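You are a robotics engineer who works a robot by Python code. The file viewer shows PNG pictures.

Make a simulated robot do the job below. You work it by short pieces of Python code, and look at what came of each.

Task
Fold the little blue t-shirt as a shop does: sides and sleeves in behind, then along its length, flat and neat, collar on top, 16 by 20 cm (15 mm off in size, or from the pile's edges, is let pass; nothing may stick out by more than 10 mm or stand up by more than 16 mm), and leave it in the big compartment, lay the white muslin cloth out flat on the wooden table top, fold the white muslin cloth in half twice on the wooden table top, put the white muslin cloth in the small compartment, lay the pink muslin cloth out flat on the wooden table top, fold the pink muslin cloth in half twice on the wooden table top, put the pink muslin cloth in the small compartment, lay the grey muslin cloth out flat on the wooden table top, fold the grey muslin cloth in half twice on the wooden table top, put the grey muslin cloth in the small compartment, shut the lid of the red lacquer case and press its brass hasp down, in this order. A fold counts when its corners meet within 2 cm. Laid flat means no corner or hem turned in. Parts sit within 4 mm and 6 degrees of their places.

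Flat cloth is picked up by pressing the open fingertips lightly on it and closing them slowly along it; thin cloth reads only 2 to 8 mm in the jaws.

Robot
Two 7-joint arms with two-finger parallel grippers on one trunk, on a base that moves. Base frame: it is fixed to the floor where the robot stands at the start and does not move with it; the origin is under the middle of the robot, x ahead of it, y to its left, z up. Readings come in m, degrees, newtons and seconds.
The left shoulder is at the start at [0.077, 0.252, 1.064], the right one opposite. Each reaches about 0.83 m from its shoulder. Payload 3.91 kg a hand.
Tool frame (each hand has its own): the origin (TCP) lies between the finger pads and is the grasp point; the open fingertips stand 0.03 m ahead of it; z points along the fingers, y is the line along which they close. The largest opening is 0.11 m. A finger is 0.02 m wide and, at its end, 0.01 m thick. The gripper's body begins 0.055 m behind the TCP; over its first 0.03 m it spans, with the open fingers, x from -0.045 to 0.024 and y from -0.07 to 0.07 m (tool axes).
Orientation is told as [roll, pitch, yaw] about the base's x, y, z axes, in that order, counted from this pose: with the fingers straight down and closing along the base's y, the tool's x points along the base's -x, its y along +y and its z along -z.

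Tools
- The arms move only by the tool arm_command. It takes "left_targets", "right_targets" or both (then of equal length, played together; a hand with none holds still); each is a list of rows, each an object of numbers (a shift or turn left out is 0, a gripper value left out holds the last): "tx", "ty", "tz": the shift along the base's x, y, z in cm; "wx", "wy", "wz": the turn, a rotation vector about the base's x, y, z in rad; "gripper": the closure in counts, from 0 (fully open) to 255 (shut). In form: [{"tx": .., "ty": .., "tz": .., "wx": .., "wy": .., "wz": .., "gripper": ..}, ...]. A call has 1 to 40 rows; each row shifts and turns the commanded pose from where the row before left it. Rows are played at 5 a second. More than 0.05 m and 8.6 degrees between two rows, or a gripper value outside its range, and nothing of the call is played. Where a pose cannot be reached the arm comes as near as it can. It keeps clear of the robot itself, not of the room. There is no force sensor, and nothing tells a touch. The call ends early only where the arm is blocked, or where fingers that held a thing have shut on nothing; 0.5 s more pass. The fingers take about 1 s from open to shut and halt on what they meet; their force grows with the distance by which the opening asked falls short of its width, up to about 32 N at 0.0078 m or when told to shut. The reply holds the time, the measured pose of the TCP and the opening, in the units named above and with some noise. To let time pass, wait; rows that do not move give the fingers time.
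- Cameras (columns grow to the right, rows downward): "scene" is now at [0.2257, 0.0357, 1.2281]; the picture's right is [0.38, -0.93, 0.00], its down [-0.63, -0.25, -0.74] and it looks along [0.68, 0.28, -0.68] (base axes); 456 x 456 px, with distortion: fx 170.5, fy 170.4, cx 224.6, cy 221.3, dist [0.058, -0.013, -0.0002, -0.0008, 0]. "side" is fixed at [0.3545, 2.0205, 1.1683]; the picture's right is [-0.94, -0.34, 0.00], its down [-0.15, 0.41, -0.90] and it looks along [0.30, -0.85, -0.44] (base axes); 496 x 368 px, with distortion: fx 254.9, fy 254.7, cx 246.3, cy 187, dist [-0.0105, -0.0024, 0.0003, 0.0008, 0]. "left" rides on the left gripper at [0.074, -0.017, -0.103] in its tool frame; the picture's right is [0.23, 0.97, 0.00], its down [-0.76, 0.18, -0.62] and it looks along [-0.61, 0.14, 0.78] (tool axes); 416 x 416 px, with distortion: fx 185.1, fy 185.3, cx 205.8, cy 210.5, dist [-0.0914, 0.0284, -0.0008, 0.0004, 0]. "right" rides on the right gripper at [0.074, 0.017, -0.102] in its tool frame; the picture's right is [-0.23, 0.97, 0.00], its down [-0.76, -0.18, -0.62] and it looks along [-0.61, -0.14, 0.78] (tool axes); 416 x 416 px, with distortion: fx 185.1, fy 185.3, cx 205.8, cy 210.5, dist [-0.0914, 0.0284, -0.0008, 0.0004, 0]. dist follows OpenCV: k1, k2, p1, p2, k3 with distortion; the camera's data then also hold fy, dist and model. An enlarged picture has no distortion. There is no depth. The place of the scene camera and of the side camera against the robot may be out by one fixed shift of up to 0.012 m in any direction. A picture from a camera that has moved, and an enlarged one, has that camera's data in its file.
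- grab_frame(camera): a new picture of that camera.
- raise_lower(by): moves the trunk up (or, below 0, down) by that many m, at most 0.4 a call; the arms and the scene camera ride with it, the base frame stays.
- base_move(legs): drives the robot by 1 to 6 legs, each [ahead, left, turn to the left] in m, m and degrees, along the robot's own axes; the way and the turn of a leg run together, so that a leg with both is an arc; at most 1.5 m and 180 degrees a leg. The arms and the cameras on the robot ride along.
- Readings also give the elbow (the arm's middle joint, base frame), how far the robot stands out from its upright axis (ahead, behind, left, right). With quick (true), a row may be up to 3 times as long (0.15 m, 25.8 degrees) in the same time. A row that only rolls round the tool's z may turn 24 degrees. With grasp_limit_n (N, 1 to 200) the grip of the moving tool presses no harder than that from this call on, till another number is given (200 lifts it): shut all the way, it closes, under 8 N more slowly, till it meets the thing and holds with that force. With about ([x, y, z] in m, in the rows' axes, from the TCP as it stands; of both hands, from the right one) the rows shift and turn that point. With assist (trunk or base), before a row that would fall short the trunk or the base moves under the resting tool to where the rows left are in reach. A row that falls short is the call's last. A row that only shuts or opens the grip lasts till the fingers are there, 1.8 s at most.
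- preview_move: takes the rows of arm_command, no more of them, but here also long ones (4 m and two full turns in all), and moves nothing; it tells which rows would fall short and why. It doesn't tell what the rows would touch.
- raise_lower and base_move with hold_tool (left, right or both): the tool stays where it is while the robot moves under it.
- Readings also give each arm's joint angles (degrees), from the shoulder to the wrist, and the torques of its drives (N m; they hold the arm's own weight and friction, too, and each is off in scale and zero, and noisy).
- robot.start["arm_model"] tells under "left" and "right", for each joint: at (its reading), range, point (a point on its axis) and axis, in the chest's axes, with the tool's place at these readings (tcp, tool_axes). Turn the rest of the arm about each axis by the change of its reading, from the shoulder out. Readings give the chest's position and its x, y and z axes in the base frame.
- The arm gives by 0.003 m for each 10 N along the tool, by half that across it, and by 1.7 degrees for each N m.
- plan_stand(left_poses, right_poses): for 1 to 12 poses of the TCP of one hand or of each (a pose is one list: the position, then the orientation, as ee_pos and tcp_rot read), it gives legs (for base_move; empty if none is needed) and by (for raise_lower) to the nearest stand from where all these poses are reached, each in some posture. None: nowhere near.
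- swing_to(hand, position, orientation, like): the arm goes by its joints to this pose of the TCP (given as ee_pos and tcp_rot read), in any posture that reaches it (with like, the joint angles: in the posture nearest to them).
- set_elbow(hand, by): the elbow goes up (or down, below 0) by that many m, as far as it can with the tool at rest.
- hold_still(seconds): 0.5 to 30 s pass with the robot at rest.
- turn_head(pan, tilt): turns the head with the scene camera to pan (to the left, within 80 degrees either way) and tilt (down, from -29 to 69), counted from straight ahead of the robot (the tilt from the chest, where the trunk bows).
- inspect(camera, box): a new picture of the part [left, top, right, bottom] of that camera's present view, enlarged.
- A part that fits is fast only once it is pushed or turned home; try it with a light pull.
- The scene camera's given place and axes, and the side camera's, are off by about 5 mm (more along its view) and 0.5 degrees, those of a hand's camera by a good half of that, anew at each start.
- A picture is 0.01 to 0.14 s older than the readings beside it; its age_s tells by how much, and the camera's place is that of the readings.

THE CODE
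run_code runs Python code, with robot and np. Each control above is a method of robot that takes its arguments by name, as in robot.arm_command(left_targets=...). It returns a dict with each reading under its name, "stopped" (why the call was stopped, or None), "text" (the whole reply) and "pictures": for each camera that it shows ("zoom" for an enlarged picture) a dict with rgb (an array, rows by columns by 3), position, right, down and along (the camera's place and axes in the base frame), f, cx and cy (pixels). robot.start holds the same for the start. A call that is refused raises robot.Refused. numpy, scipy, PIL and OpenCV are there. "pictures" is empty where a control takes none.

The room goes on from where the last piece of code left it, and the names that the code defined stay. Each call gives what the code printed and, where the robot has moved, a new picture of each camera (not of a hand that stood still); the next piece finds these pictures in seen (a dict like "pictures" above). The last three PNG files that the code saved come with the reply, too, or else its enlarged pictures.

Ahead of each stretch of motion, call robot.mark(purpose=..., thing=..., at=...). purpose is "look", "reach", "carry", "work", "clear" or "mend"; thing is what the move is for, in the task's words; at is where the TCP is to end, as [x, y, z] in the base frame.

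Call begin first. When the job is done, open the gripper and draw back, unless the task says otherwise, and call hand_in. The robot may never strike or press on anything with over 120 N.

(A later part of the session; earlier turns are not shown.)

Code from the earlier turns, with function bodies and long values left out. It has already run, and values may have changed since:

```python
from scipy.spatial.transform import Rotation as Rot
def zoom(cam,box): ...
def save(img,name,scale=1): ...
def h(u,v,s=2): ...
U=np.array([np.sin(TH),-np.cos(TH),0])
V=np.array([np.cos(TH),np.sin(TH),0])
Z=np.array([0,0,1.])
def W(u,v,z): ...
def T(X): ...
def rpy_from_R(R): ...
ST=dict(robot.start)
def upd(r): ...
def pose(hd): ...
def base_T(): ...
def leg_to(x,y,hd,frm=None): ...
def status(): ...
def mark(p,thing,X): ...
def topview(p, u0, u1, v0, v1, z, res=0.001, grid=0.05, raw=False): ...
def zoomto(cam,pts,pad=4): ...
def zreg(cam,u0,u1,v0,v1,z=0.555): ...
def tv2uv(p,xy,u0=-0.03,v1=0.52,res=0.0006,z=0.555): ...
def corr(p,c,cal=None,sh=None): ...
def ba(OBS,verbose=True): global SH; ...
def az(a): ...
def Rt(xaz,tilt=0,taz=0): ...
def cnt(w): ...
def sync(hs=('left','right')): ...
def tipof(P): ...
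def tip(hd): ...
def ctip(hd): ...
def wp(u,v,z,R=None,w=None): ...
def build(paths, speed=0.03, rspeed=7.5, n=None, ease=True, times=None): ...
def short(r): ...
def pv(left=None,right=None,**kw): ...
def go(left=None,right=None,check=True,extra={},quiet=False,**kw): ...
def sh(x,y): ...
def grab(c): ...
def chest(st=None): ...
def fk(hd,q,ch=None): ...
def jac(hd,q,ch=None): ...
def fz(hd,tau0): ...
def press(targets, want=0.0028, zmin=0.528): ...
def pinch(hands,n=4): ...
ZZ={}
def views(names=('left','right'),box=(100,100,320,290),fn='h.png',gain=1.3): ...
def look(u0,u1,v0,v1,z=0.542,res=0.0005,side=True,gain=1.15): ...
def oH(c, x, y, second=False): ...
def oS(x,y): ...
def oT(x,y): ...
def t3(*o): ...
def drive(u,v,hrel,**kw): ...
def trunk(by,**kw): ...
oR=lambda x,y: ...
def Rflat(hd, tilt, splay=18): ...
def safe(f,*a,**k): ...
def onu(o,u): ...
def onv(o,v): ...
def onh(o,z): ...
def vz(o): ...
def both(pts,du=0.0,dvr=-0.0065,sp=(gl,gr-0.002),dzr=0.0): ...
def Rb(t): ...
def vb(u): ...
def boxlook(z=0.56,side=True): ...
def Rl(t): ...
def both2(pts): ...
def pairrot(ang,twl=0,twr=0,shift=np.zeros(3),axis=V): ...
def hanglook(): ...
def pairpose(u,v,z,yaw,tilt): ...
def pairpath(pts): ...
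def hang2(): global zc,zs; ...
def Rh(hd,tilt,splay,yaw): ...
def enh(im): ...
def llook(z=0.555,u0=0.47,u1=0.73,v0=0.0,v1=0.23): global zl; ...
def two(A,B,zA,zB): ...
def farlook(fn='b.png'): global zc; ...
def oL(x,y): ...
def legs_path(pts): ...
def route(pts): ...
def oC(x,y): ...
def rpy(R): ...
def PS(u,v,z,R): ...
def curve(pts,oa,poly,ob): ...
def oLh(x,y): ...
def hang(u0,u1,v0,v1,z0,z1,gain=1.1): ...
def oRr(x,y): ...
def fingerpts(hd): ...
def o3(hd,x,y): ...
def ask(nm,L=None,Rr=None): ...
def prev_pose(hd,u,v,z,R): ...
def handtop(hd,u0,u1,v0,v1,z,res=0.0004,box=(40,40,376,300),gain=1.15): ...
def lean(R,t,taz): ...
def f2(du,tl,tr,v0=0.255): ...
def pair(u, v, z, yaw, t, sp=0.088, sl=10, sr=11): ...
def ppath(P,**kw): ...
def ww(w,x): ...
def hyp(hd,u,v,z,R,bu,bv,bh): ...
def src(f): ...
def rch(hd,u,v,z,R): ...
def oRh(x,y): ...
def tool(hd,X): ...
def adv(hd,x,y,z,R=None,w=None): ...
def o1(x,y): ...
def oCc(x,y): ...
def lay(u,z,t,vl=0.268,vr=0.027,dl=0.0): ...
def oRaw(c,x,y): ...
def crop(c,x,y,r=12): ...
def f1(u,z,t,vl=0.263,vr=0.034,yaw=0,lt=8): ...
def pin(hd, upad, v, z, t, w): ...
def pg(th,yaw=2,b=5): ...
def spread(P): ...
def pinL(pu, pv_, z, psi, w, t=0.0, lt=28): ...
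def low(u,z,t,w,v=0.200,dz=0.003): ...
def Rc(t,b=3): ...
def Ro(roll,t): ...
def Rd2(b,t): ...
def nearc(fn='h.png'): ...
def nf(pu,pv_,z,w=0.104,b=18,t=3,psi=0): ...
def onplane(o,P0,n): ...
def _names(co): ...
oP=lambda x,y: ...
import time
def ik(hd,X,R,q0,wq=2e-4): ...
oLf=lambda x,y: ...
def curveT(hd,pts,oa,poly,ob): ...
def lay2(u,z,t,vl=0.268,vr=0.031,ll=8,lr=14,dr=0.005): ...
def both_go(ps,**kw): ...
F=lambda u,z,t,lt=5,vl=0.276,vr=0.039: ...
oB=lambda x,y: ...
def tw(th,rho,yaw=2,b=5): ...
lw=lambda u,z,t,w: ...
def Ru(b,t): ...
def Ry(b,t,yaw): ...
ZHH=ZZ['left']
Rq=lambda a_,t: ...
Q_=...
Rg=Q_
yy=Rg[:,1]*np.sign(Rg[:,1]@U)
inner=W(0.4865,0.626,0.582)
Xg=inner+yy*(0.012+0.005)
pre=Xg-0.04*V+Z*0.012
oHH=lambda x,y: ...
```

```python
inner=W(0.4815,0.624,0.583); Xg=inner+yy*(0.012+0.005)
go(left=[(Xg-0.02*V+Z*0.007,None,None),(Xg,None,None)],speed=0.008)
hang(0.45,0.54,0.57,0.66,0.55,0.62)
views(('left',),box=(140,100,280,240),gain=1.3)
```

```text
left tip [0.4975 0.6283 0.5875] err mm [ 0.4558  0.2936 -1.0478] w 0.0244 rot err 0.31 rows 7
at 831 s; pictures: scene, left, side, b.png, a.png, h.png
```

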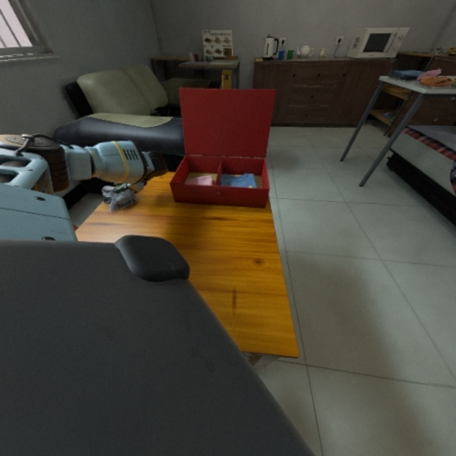

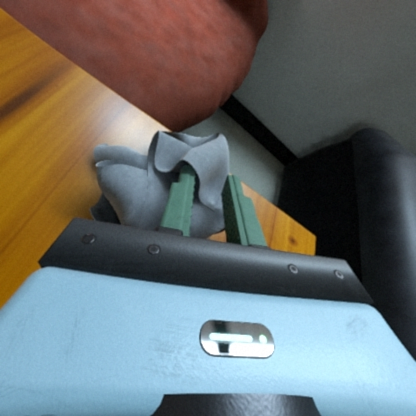

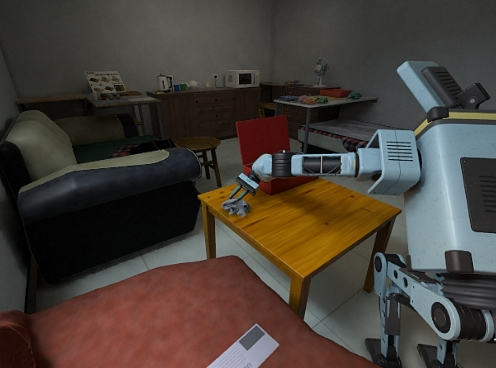

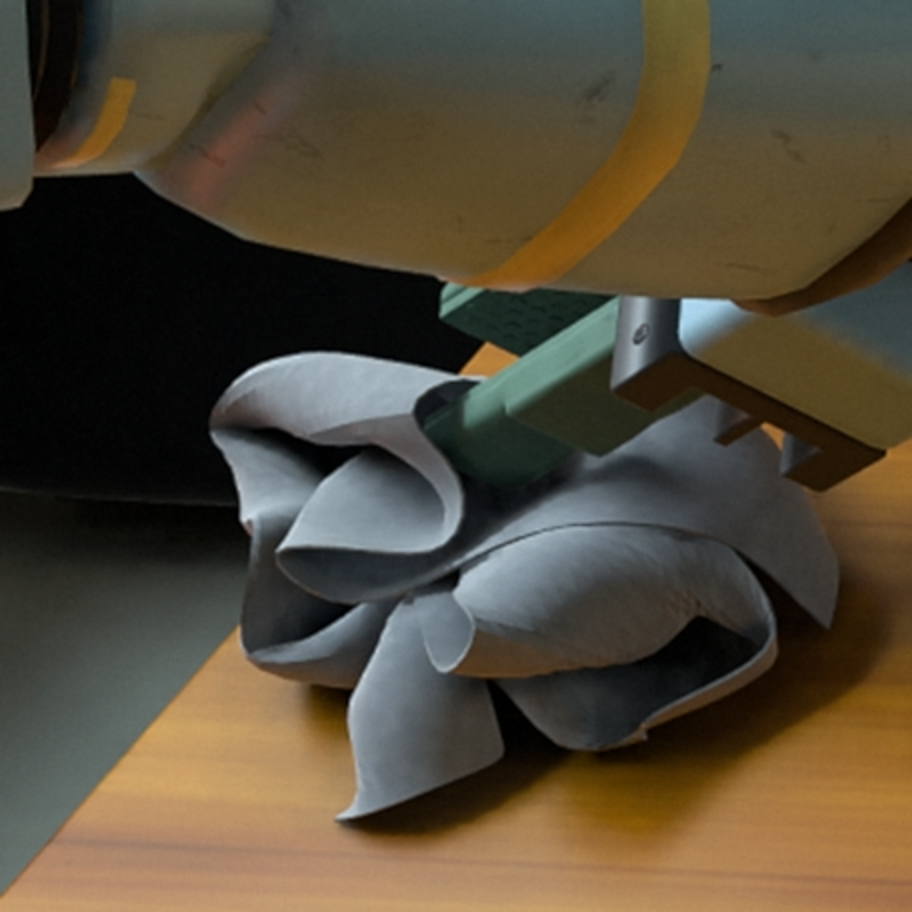

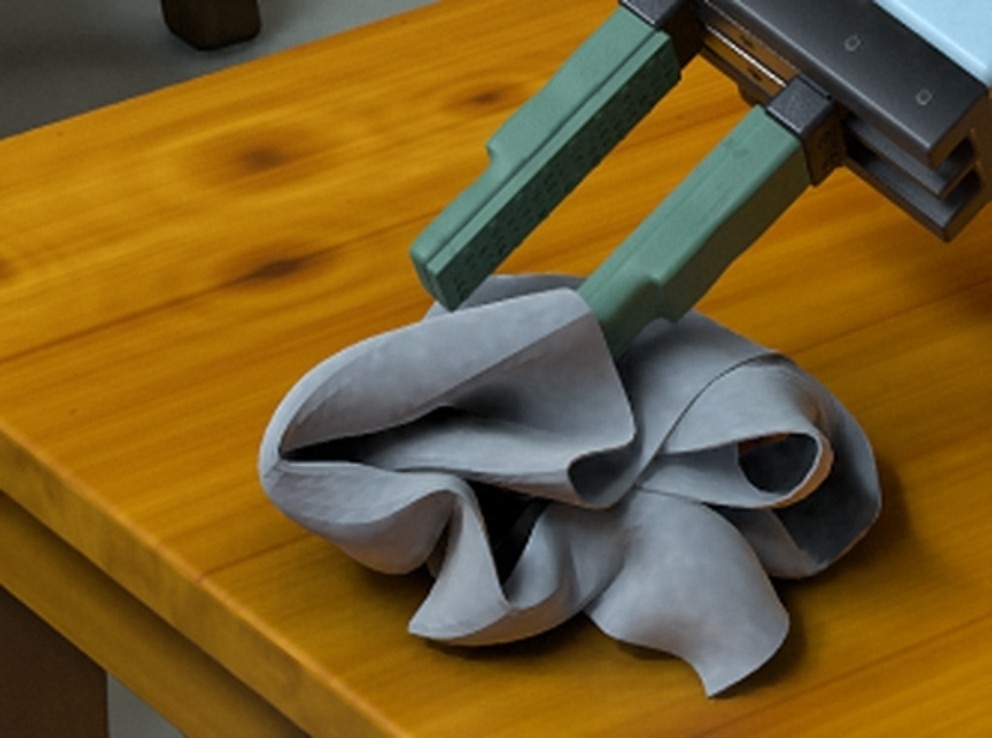

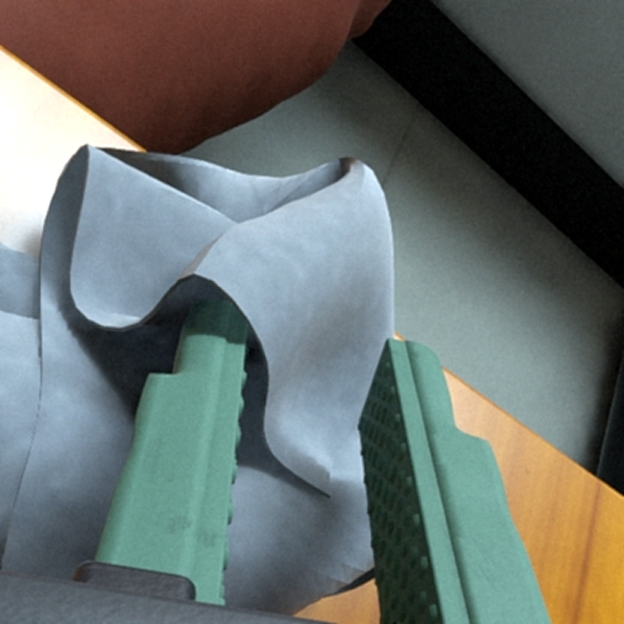

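```python
go(left=[(Xg+0.007*V+Z*0.002+U*0.003,None,0.018)],n=2)
pinch(['left'],3)
views(('left',),box=(140,100,280,240),gain=1.3,fn='a.png')
mark('carry','grey muslin cloth',W(0.30,0.30,0.93))
go(left=[wp(0.495,0.615,0.64,Rt(100,48,95)),wp(0.47,0.585,0.73,Rt(105,28,80))],speed=0.03)
ZZ['scene']=corr(zoomto('scene',[W(u,v,z_) for u in(0.40,0.54) for v in(0.52,0.68) for z_ in(0.535,0.75)]),'scene'); save(np.clip(ZZ['scene']['rgb']*1.2,0,255),'b.png',2)
views(('left',),box=(120,80,300,260),gain=1.3)
```

```text
left tip [0.5004 0.6348 0.5894] err mm [ 0.3592 -0.235  -1.1478] w 0.0185 rot err 0.38 rows 2
left tip [0.5004 0.6348 0.5895] err mm [ 0.3592 -0.235  -1.0478] w 0.0018 rot err 0.38 rows 3
left tip [0.4706 0.5843 0.7295] err mm [ 0.5728 -0.7412 -0.503 ] w 0.0018 rot err 0.28 rows 8
at 836 s; pictures: scene, left, side, a.png, b.png, h.png
```

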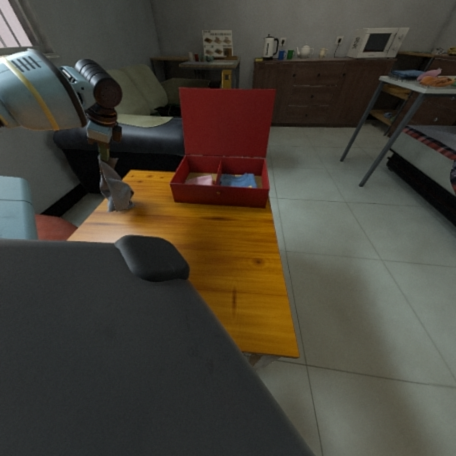

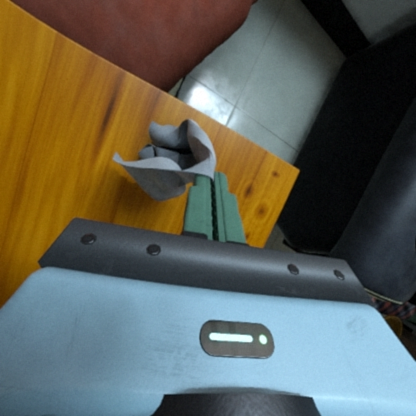

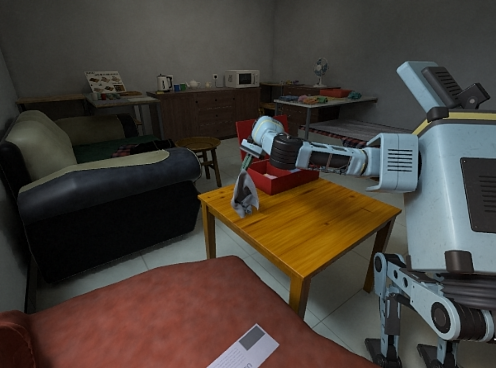

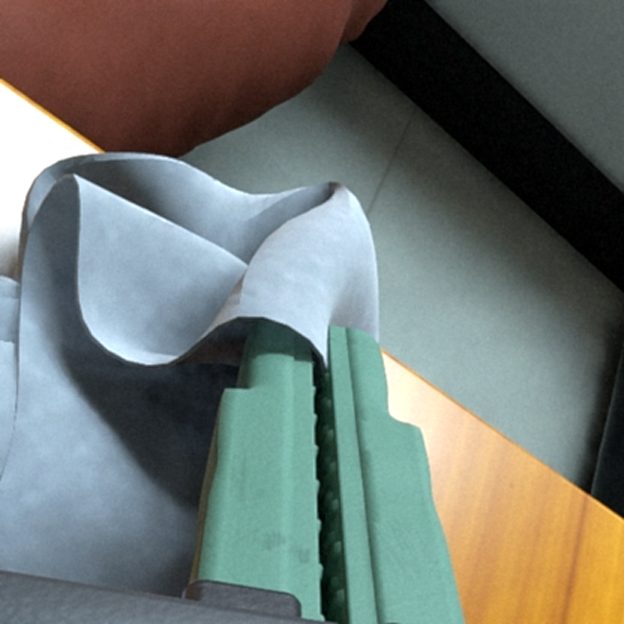

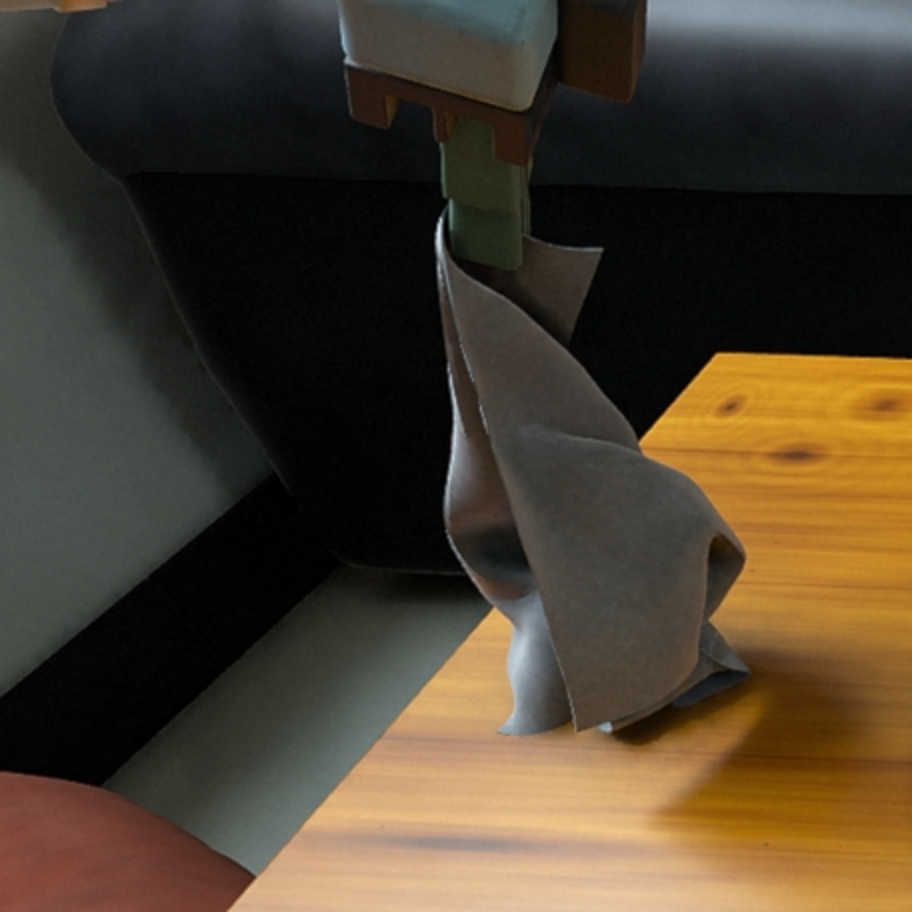

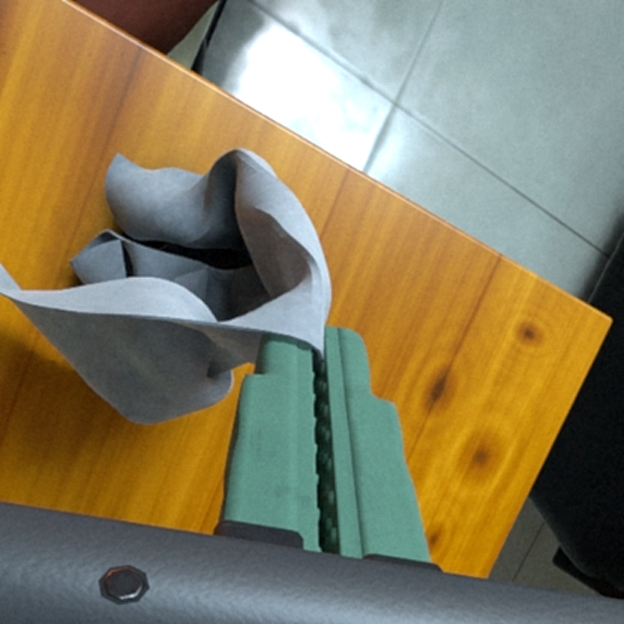

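```python
trunk(0.2)
go(left=[wp(0.39,0.47,0.935,Rt(110,14,40)),wp(0.30,0.33,0.93,Rt(120,8,330))],speed=0.04)
drive(-0.292,0.27,-90,hold_tool='left')
upd(robot.turn_head(pan=0,tilt=45)); status(); time.sleep(1.0)
hang(0.20,0.40,0.22,0.44,0.57,0.95)
```

```text
left tip [0.3002 0.3304 0.9313] err mm [0.2144 0.3532 1.2828] w 0.0018 rot err 0.22 rows 10
t 850.5 stopped None base [ -0.2913   0.2704 -90.1   ] chest [-0.2315  0.2727  1.0737] travel [-0.326, 0.189]
left [0.2967 0.3331 0.9606] w 0.0018 q [111.6, 12.9, -57.9, 80.6, 69.0, -109.9, -1.1] elbow [0.1127 0.5748 1.018 ]
right [0.1334 0.0025 0.6996] w 0.0296 q [66.3, 54.2, -53.7, 116.8, 59.4, -88.7, -23.3] elbow [-0.0796 -0.2344  0.8948]
at 851 s; pictures: scene, right, left, side, b.png, a.png
```

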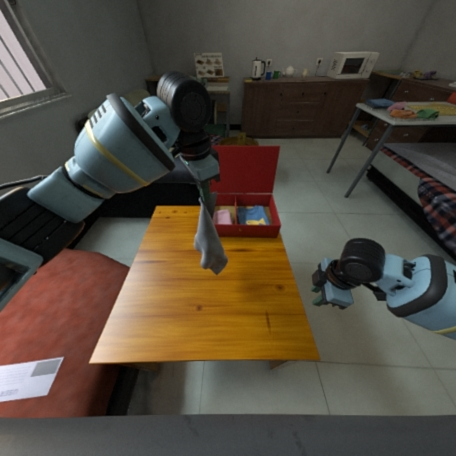

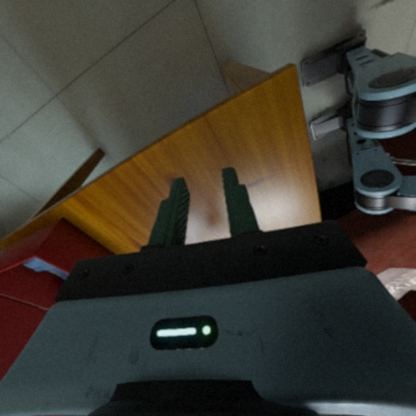

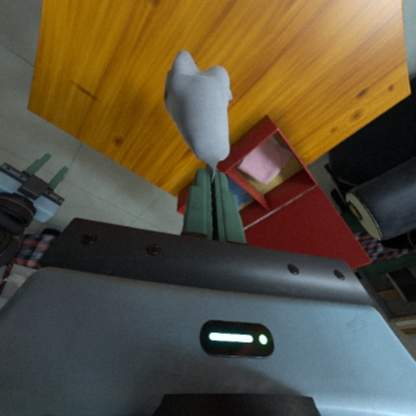

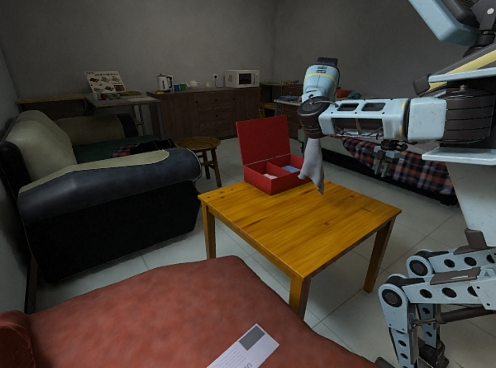

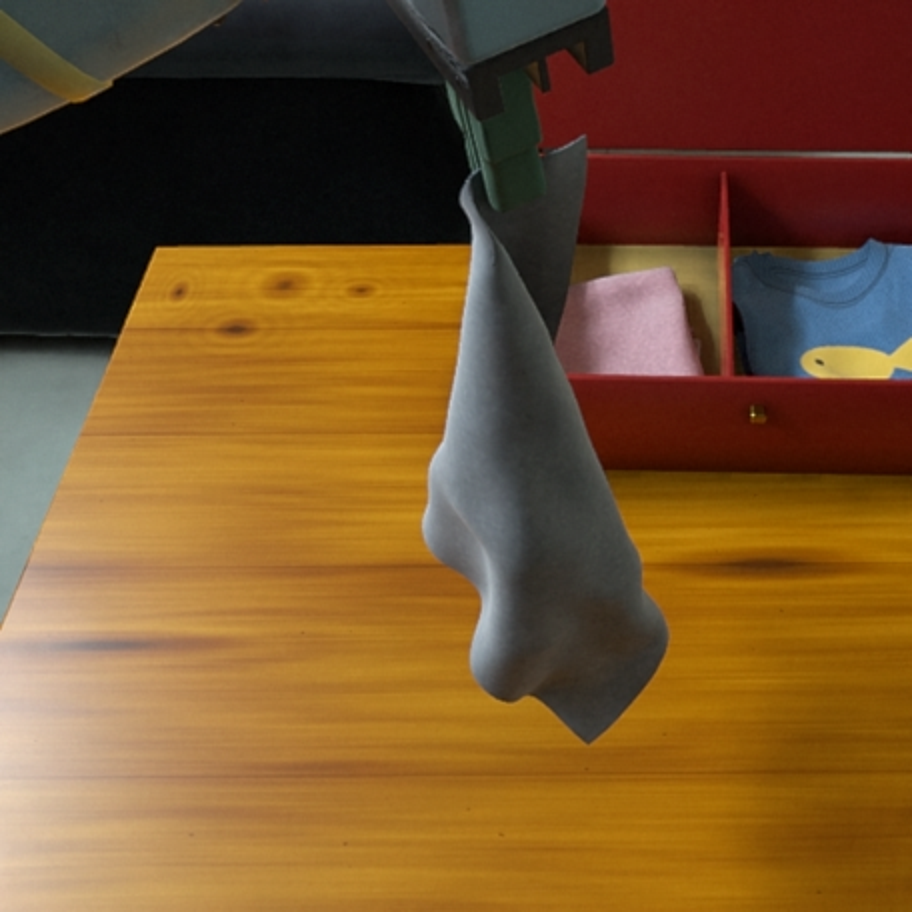

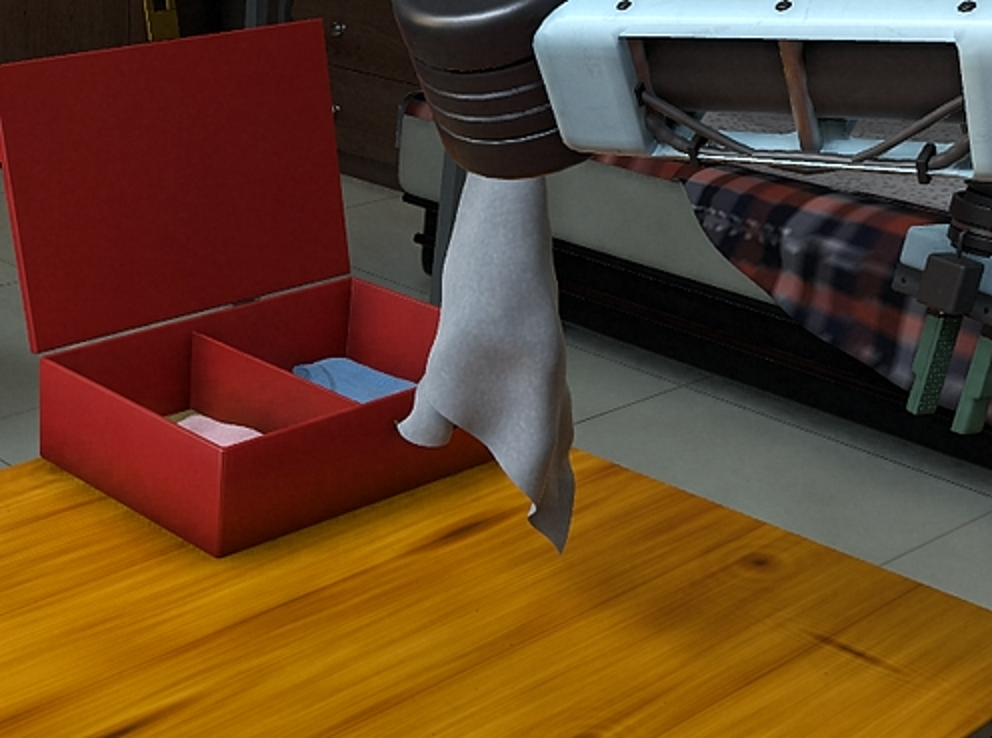

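```python
import inspect as _ins, time as _tm
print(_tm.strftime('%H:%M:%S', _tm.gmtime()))
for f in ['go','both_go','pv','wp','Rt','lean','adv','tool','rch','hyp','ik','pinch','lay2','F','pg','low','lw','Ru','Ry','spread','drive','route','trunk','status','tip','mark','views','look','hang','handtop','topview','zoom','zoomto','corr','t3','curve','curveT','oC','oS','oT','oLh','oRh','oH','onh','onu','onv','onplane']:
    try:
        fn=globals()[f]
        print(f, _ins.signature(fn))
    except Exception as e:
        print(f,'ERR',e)
status()
hang()
```

```text
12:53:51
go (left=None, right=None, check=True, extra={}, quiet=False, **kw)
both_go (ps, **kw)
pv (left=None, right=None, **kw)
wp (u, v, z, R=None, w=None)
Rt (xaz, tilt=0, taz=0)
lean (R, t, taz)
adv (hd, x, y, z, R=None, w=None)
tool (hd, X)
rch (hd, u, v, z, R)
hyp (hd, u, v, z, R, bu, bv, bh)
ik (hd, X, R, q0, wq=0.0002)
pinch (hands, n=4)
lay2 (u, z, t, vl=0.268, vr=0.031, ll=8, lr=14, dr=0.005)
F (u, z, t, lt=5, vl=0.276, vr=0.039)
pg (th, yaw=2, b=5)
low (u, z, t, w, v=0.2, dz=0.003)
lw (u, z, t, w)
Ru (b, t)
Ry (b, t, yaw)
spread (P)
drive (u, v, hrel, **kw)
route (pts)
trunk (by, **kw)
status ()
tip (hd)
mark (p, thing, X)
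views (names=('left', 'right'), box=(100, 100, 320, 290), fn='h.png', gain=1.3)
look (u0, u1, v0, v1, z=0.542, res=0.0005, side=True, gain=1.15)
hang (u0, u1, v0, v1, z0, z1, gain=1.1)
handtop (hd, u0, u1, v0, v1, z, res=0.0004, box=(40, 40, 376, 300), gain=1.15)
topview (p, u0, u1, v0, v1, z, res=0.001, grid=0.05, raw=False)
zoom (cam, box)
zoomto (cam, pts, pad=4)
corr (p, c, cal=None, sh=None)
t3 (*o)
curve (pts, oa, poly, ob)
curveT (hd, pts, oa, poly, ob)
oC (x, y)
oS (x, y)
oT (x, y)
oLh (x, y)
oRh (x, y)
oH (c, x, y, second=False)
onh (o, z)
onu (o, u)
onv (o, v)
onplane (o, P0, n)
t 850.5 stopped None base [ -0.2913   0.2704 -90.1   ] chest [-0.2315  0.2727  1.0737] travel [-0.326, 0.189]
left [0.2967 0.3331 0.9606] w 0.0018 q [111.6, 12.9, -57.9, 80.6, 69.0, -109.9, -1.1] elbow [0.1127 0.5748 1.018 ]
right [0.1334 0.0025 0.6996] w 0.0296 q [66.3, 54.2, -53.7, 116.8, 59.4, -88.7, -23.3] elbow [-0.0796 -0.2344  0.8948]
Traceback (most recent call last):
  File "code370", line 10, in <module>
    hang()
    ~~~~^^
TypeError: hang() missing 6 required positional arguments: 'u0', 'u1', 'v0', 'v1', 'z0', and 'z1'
at 851 s; pictures: none, as the robot has not moved
```

```python
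hang(0.15,0.45,0.15,0.5,0.55,0.97)
```

```text
at 851 s; pictures: b.png, a.png
```

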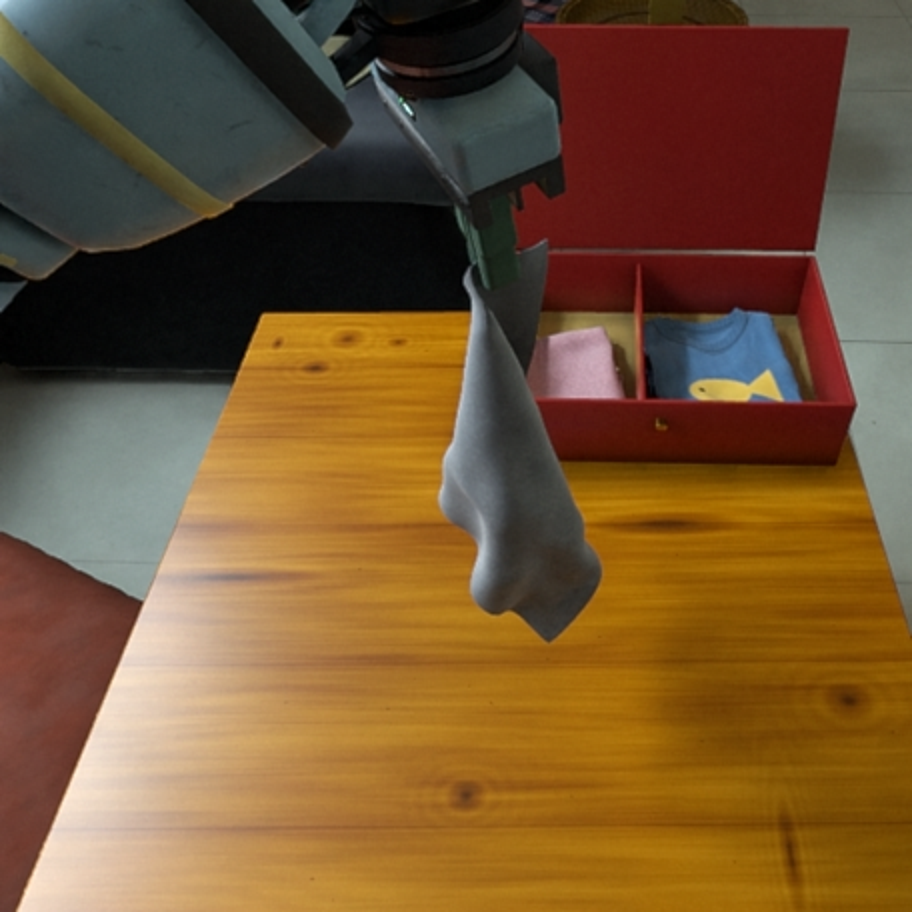

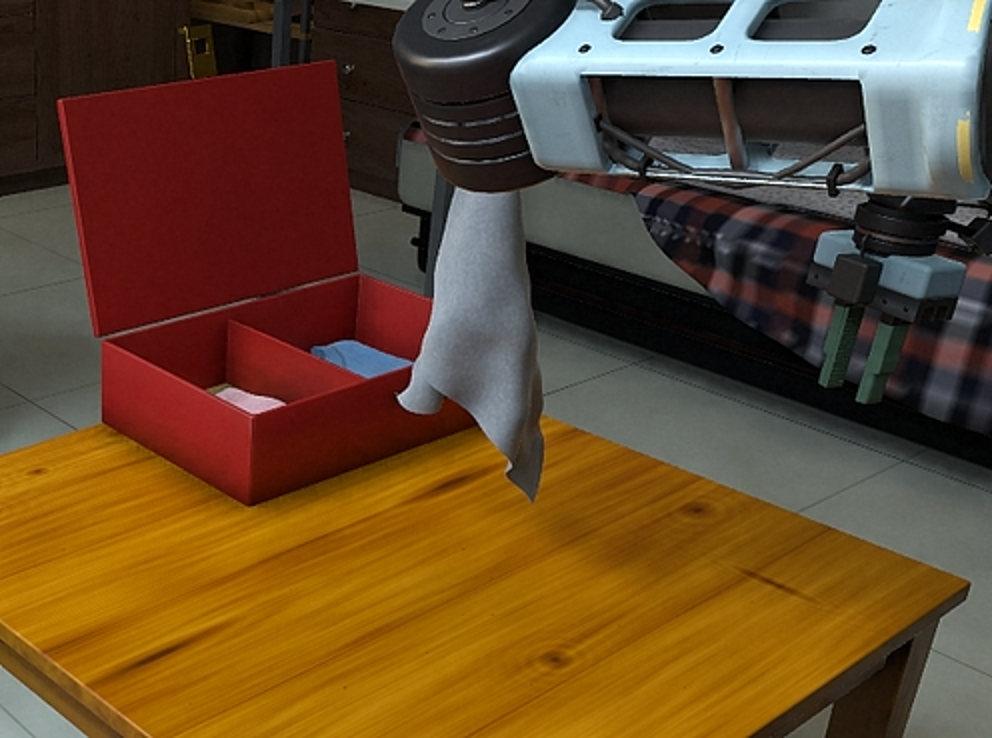

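```python
print('bottom',t3(oC(549,640),oS(533,502)))
views(box=(0,0,416,416))
hang(0.23,0.40,0.23,0.42,0.58,0.95,gain=1.4)
```

```text
bottom (array([0.2348, 0.3093, 0.6193]), array([0.9, 0.9]))
at 851 s; pictures: h.png, b.png, a.png
```

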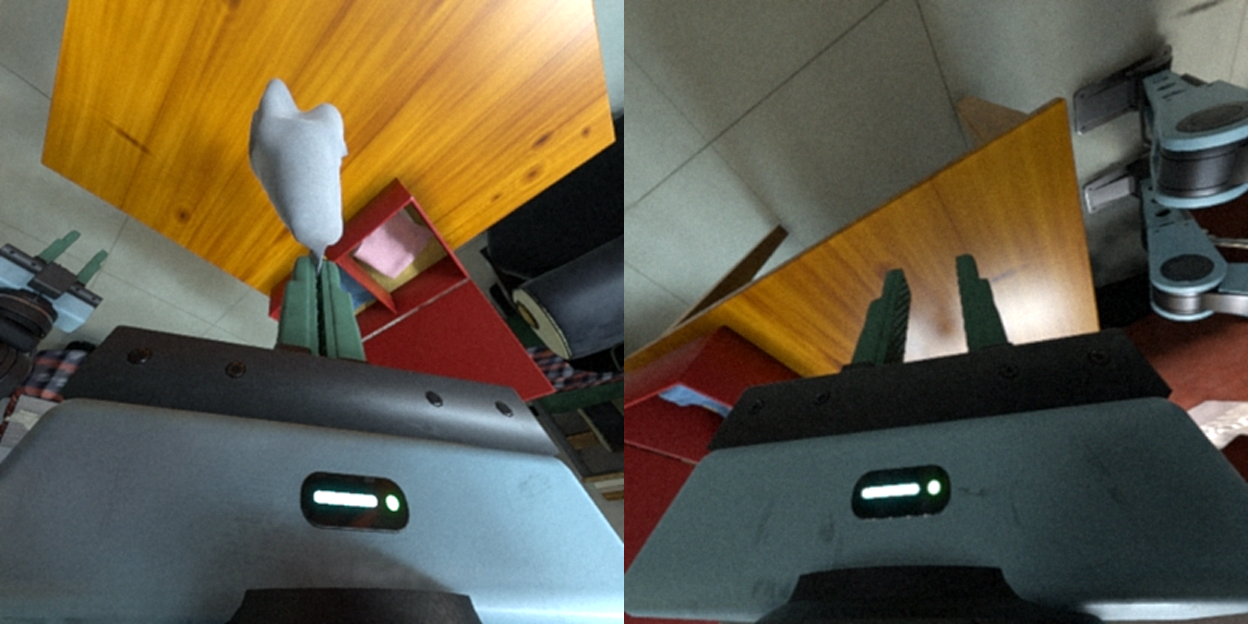

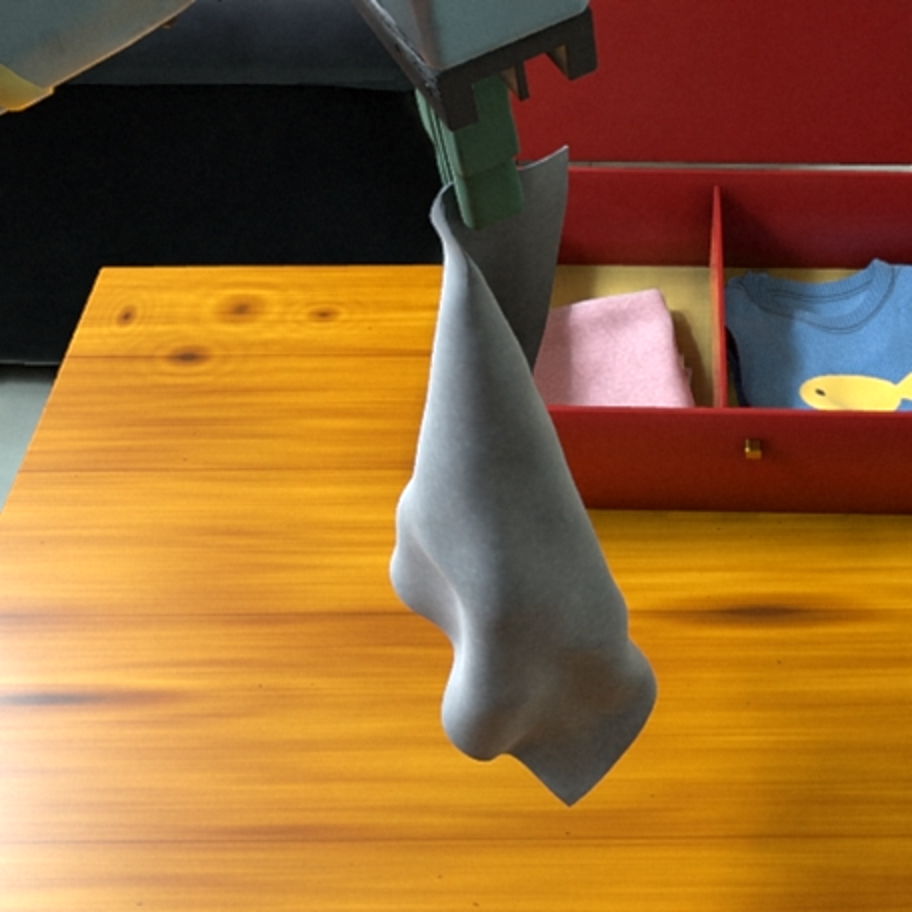

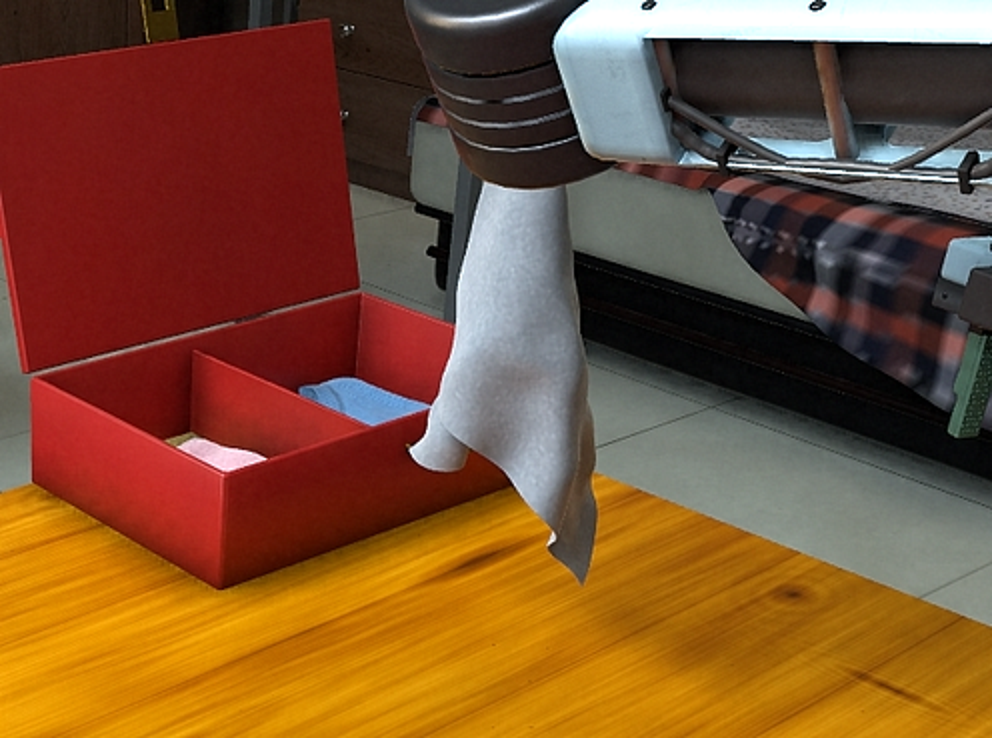

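```python
print([ (j['range']) for j in robot.start['arm_model']['left']['joints']] if 'joints' in robot.start['arm_model']['left'] else robot.start['arm_model']['left'])
for a in (58,75,90,105):
    print(a,rch('right',0.26,0.16,0.725,Rt(a+180,90,a)), rch('right',0.30,0.27,0.725,Rt(a+180,90,a)))
for a in (60,30,200,240,270):
    print('L',a,rch('left',0.30,0.33,0.931,Rt(a,8,330)))
print(ik('left',W(0.335,0.262,0.833),Rt(270,15,270),np.array(ST['left_joints']) if 'left_joints' in ST else None) if 'left_joints' in ST else [k for k in ST])
```

```text
{'at': [58.61, 32.89, -64.87, 118.6, 38.22, -98.41, 69.73], 'range': [[-66.0, 170.0], [-23.0, 147.0], [-147.0, 147.0], [2.0, 144.0], [-164.0, 164.0], [-115.0, 115.0], [-172.0, 172.0]], 'point': [[0.02, 0.182, 0.0], [0.02, 0.252, 0.0], [0.0916, 0.3062, -0.0437], [0.2778, 0.4099, -0.1424], [0.3274, 0.3222, -0.1226], [0.3733, 0.1284, -0.0593], [0.4023, 0.1287, -0.1061]], 'axis': [[0.0, -1.0, 0.0], [0.5208, 0.0, 0.8537], [-0.7168, -0.5431, 0.4373], [-0.2747, -0.3565, -0.893], [-0.2196, 0.9274, -0.3028], [-0.795, -0.35, -0.4955], [-0.5273, -0.0051, 0.8497]], 'slides': [False, False, False, False, False, False, False], 'tcp': [0.4735, 0.1294, -0.2208], 'tool_axes': [[-0.8497, -0.0037, -0.5273], [-0.0059, 1.0, 0.0024], [0.5273, 0.0051, -0.8497]]}
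58 ok ok
75 ok ok
90 ok ok
105 ok trunk -0.15
L 60 ok
L 30 ok
L 200 ok
L 240 ok
L 270 ok
['stopped', 'text', 't', 'left_ee_pos', 'left_tcp_rot', 'left_width', 'left_joint angles', 'left_joint torques', 'left_elbow', 'right_ee_pos', 'right_tcp_rot', 'right_width', 'right_joint angles', 'right_joint torques', 'right_elbow', 'trunk travel left (down, up)', 'robot x, y, heading', 'stands out', 'chest position', 'chest axes', 'head pan, tilt', 'pictures', 'arm_model', "left joints allow a turn about the tool's z of", "right joints allow a turn about the tool's z of", 'cut short', 'stopped in leg 2']
at 851 s; pictures: scene, side
```

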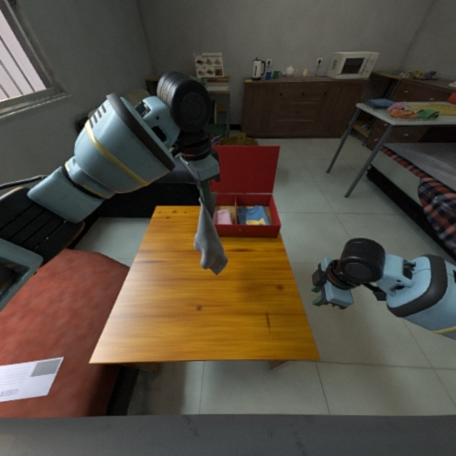

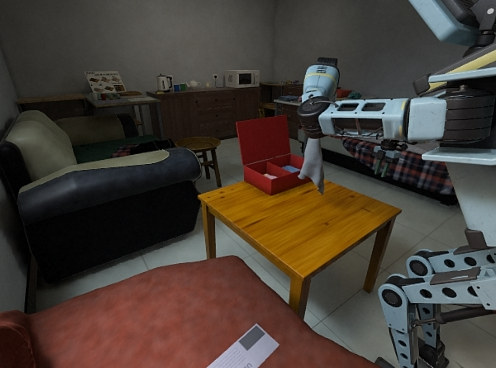

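```python
q0=np.array(ST['left_joint angles'])
print(ST["left joints allow a turn about the tool's z of"])
for X,R in [((0.30,0.33,0.931),Rt(60,8,330)),((0.30,0.33,0.931),Rt(200,8,300)),((0.335,0.262,0.833),Rt(270,15,270)),((0.335,0.262,0.833),Rt(270,8,270)),((0.20,0.262,0.655),lean(Rt(270,10,270),28,0)),((0.094,0.262,0.556),lean(Rt(270,10,270),44,0))]:
    r=ik('left',W(*X),R,q0); print(X,r)
    try: q0=np.array(r[0]) if isinstance(r,tuple) else np.array(r)
    except Exception as e: print(e)
```

```text
[180.0, -160.0]
(0.3, 0.33, 0.931) (array([ 114.,   14.,  -63.,   81.,   73., -107.,  -60.]), np.float64(0.0), array([0.11, 0.58, 1.03]))
(0.3, 0.33, 0.931) (array([ 107.,   10.,  -48.,   78.,   64., -115.,   75.]), np.float64(0.0), array([0.11, 0.56, 0.99]))
(0.335, 0.262, 0.833) (array([  98.,   -2.,  -42.,   59.,   52., -103.,  133.]), np.float64(0.0), array([0.1 , 0.49, 0.95]))
(0.335, 0.262, 0.833) (array([ 101.,   -5.,  -45.,   54.,   49., -105.,  134.]), np.float64(0.0), array([0.1 , 0.47, 0.97]))
(0.2, 0.262, 0.655) (array([ 65.,  14., -64., 104.,  14., -84., 155.]), np.float64(0.0), array([-0.03,  0.58,  0.79]))
(0.094, 0.262, 0.556) (array([ 46.,  18., -78., 103., -25., -71., 172.]), np.float64(0.0), array([-0.13,  0.6 ,  0.75]))
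at 851 s; pictures: none, as the robot has not moved
```

```python
mark('reach','grey muslin cloth',W(0.235,0.15,0.73))
go(left=[wp(0.30,0.33,0.933,Rt(95,7,330)),wp(0.30,0.33,0.935,Rt(65,6,330))],
   right=[wp(0.19,0.08,0.70,Rt(248,45,68),0.04),wp(0.235,0.15,0.73,Rt(245,90,65),0.045)],n=18)
robot.hold_still(seconds=1.5)
views(box=(60,20,360,320))
hang(0.20,0.40,0.20,0.42,0.58,0.95,gain=1.4)
```

```text
left tip [0.2991 0.3302 0.9346] err mm [-0.8741  0.2213 -0.434 ] w 0.0018 rot err 0.15 rows 18
right tip [0.2353 0.1498 0.7305] err mm [ 0.2828 -0.2357  0.4569] w 0.0447 rot err 0.28 rows 18
at 856 s; pictures: scene, right, left, side, h.png, b.png, a.png
```

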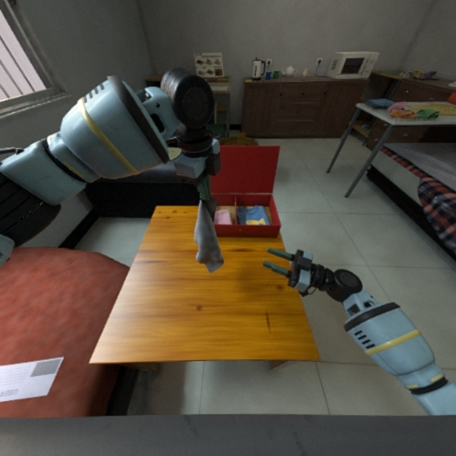

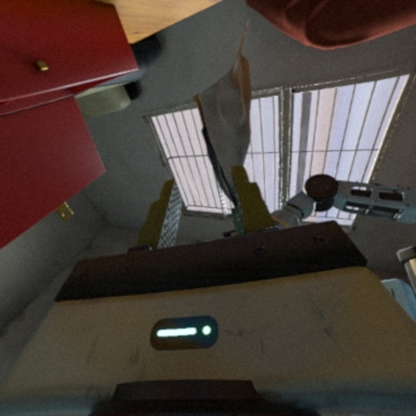

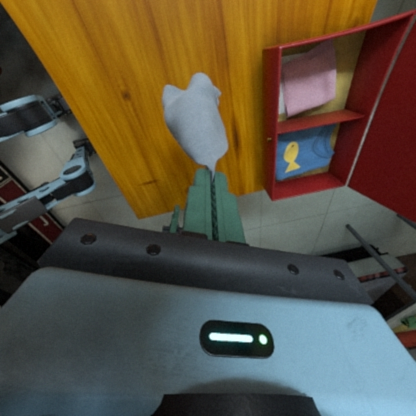

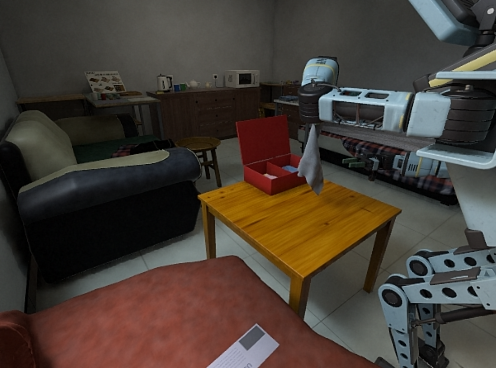

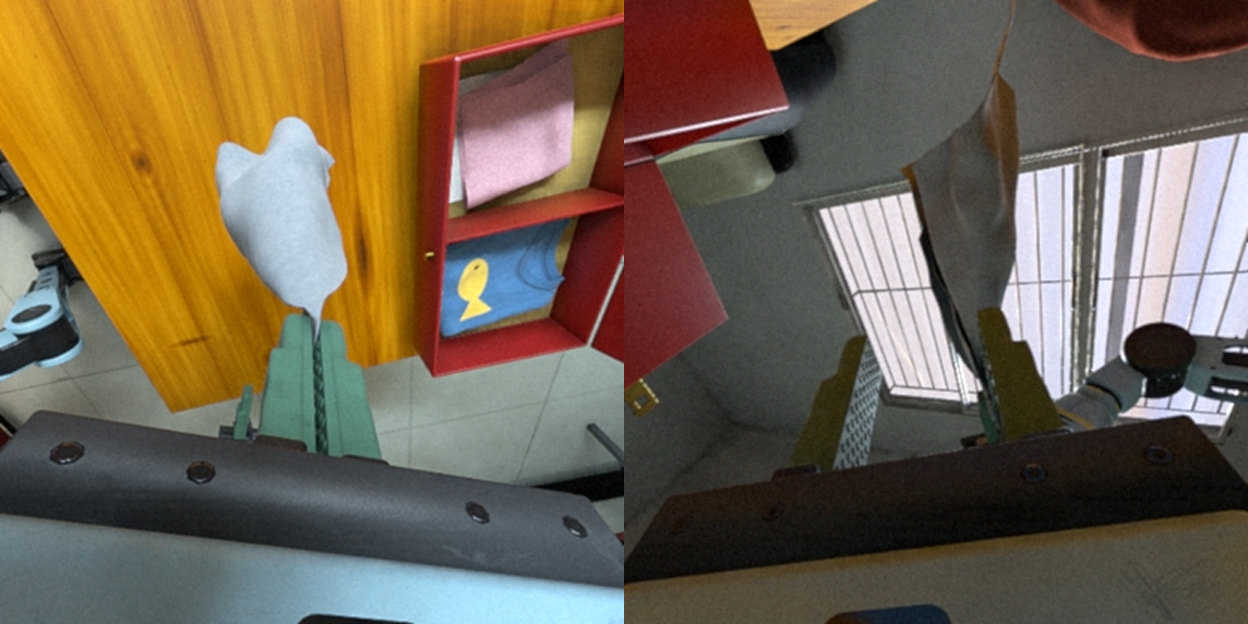

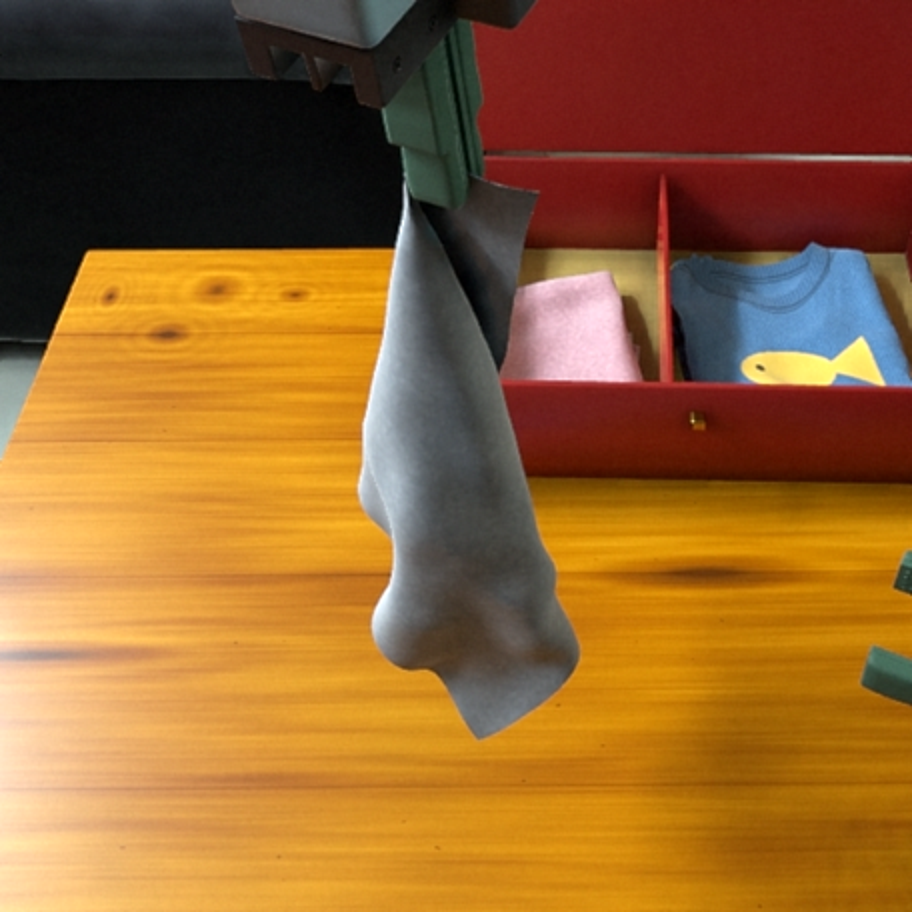

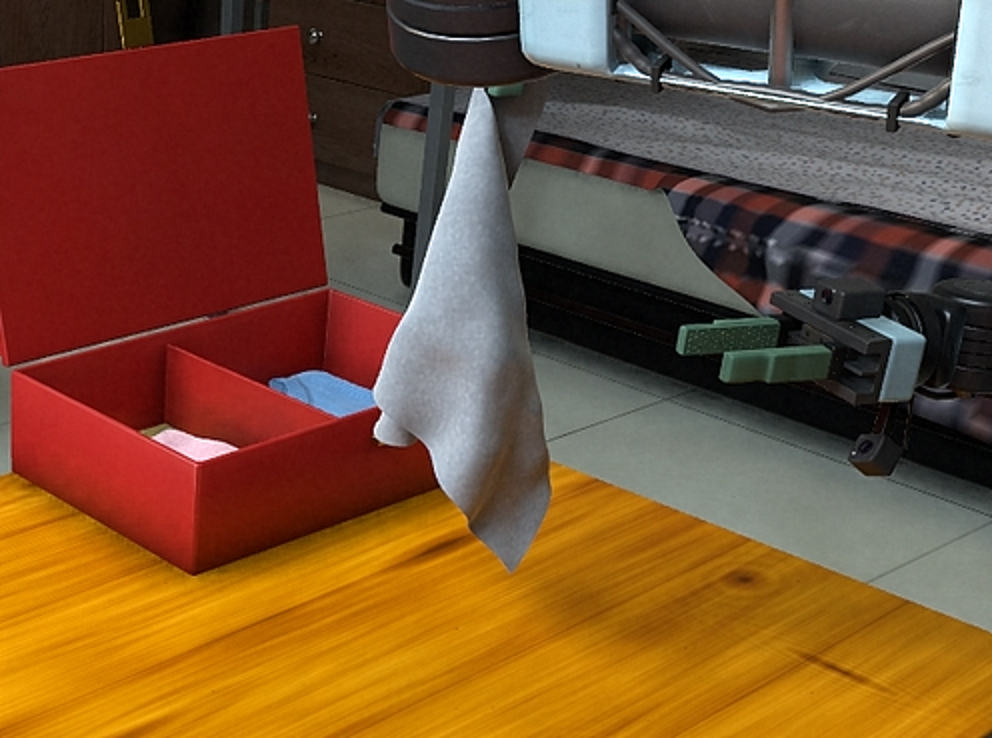

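```python
z=zoom('right',(150,10,330,220)); ZZ['right']=corr(z,'right')
im=z['rgb'].astype(float); im=255*(np.clip(im/255*1.6,0,1))**0.7
save(im,'r.png',2)
print(z['rgb'].shape)
```

```text
(416, 416, 3)
at 856 s; pictures: r.png
```

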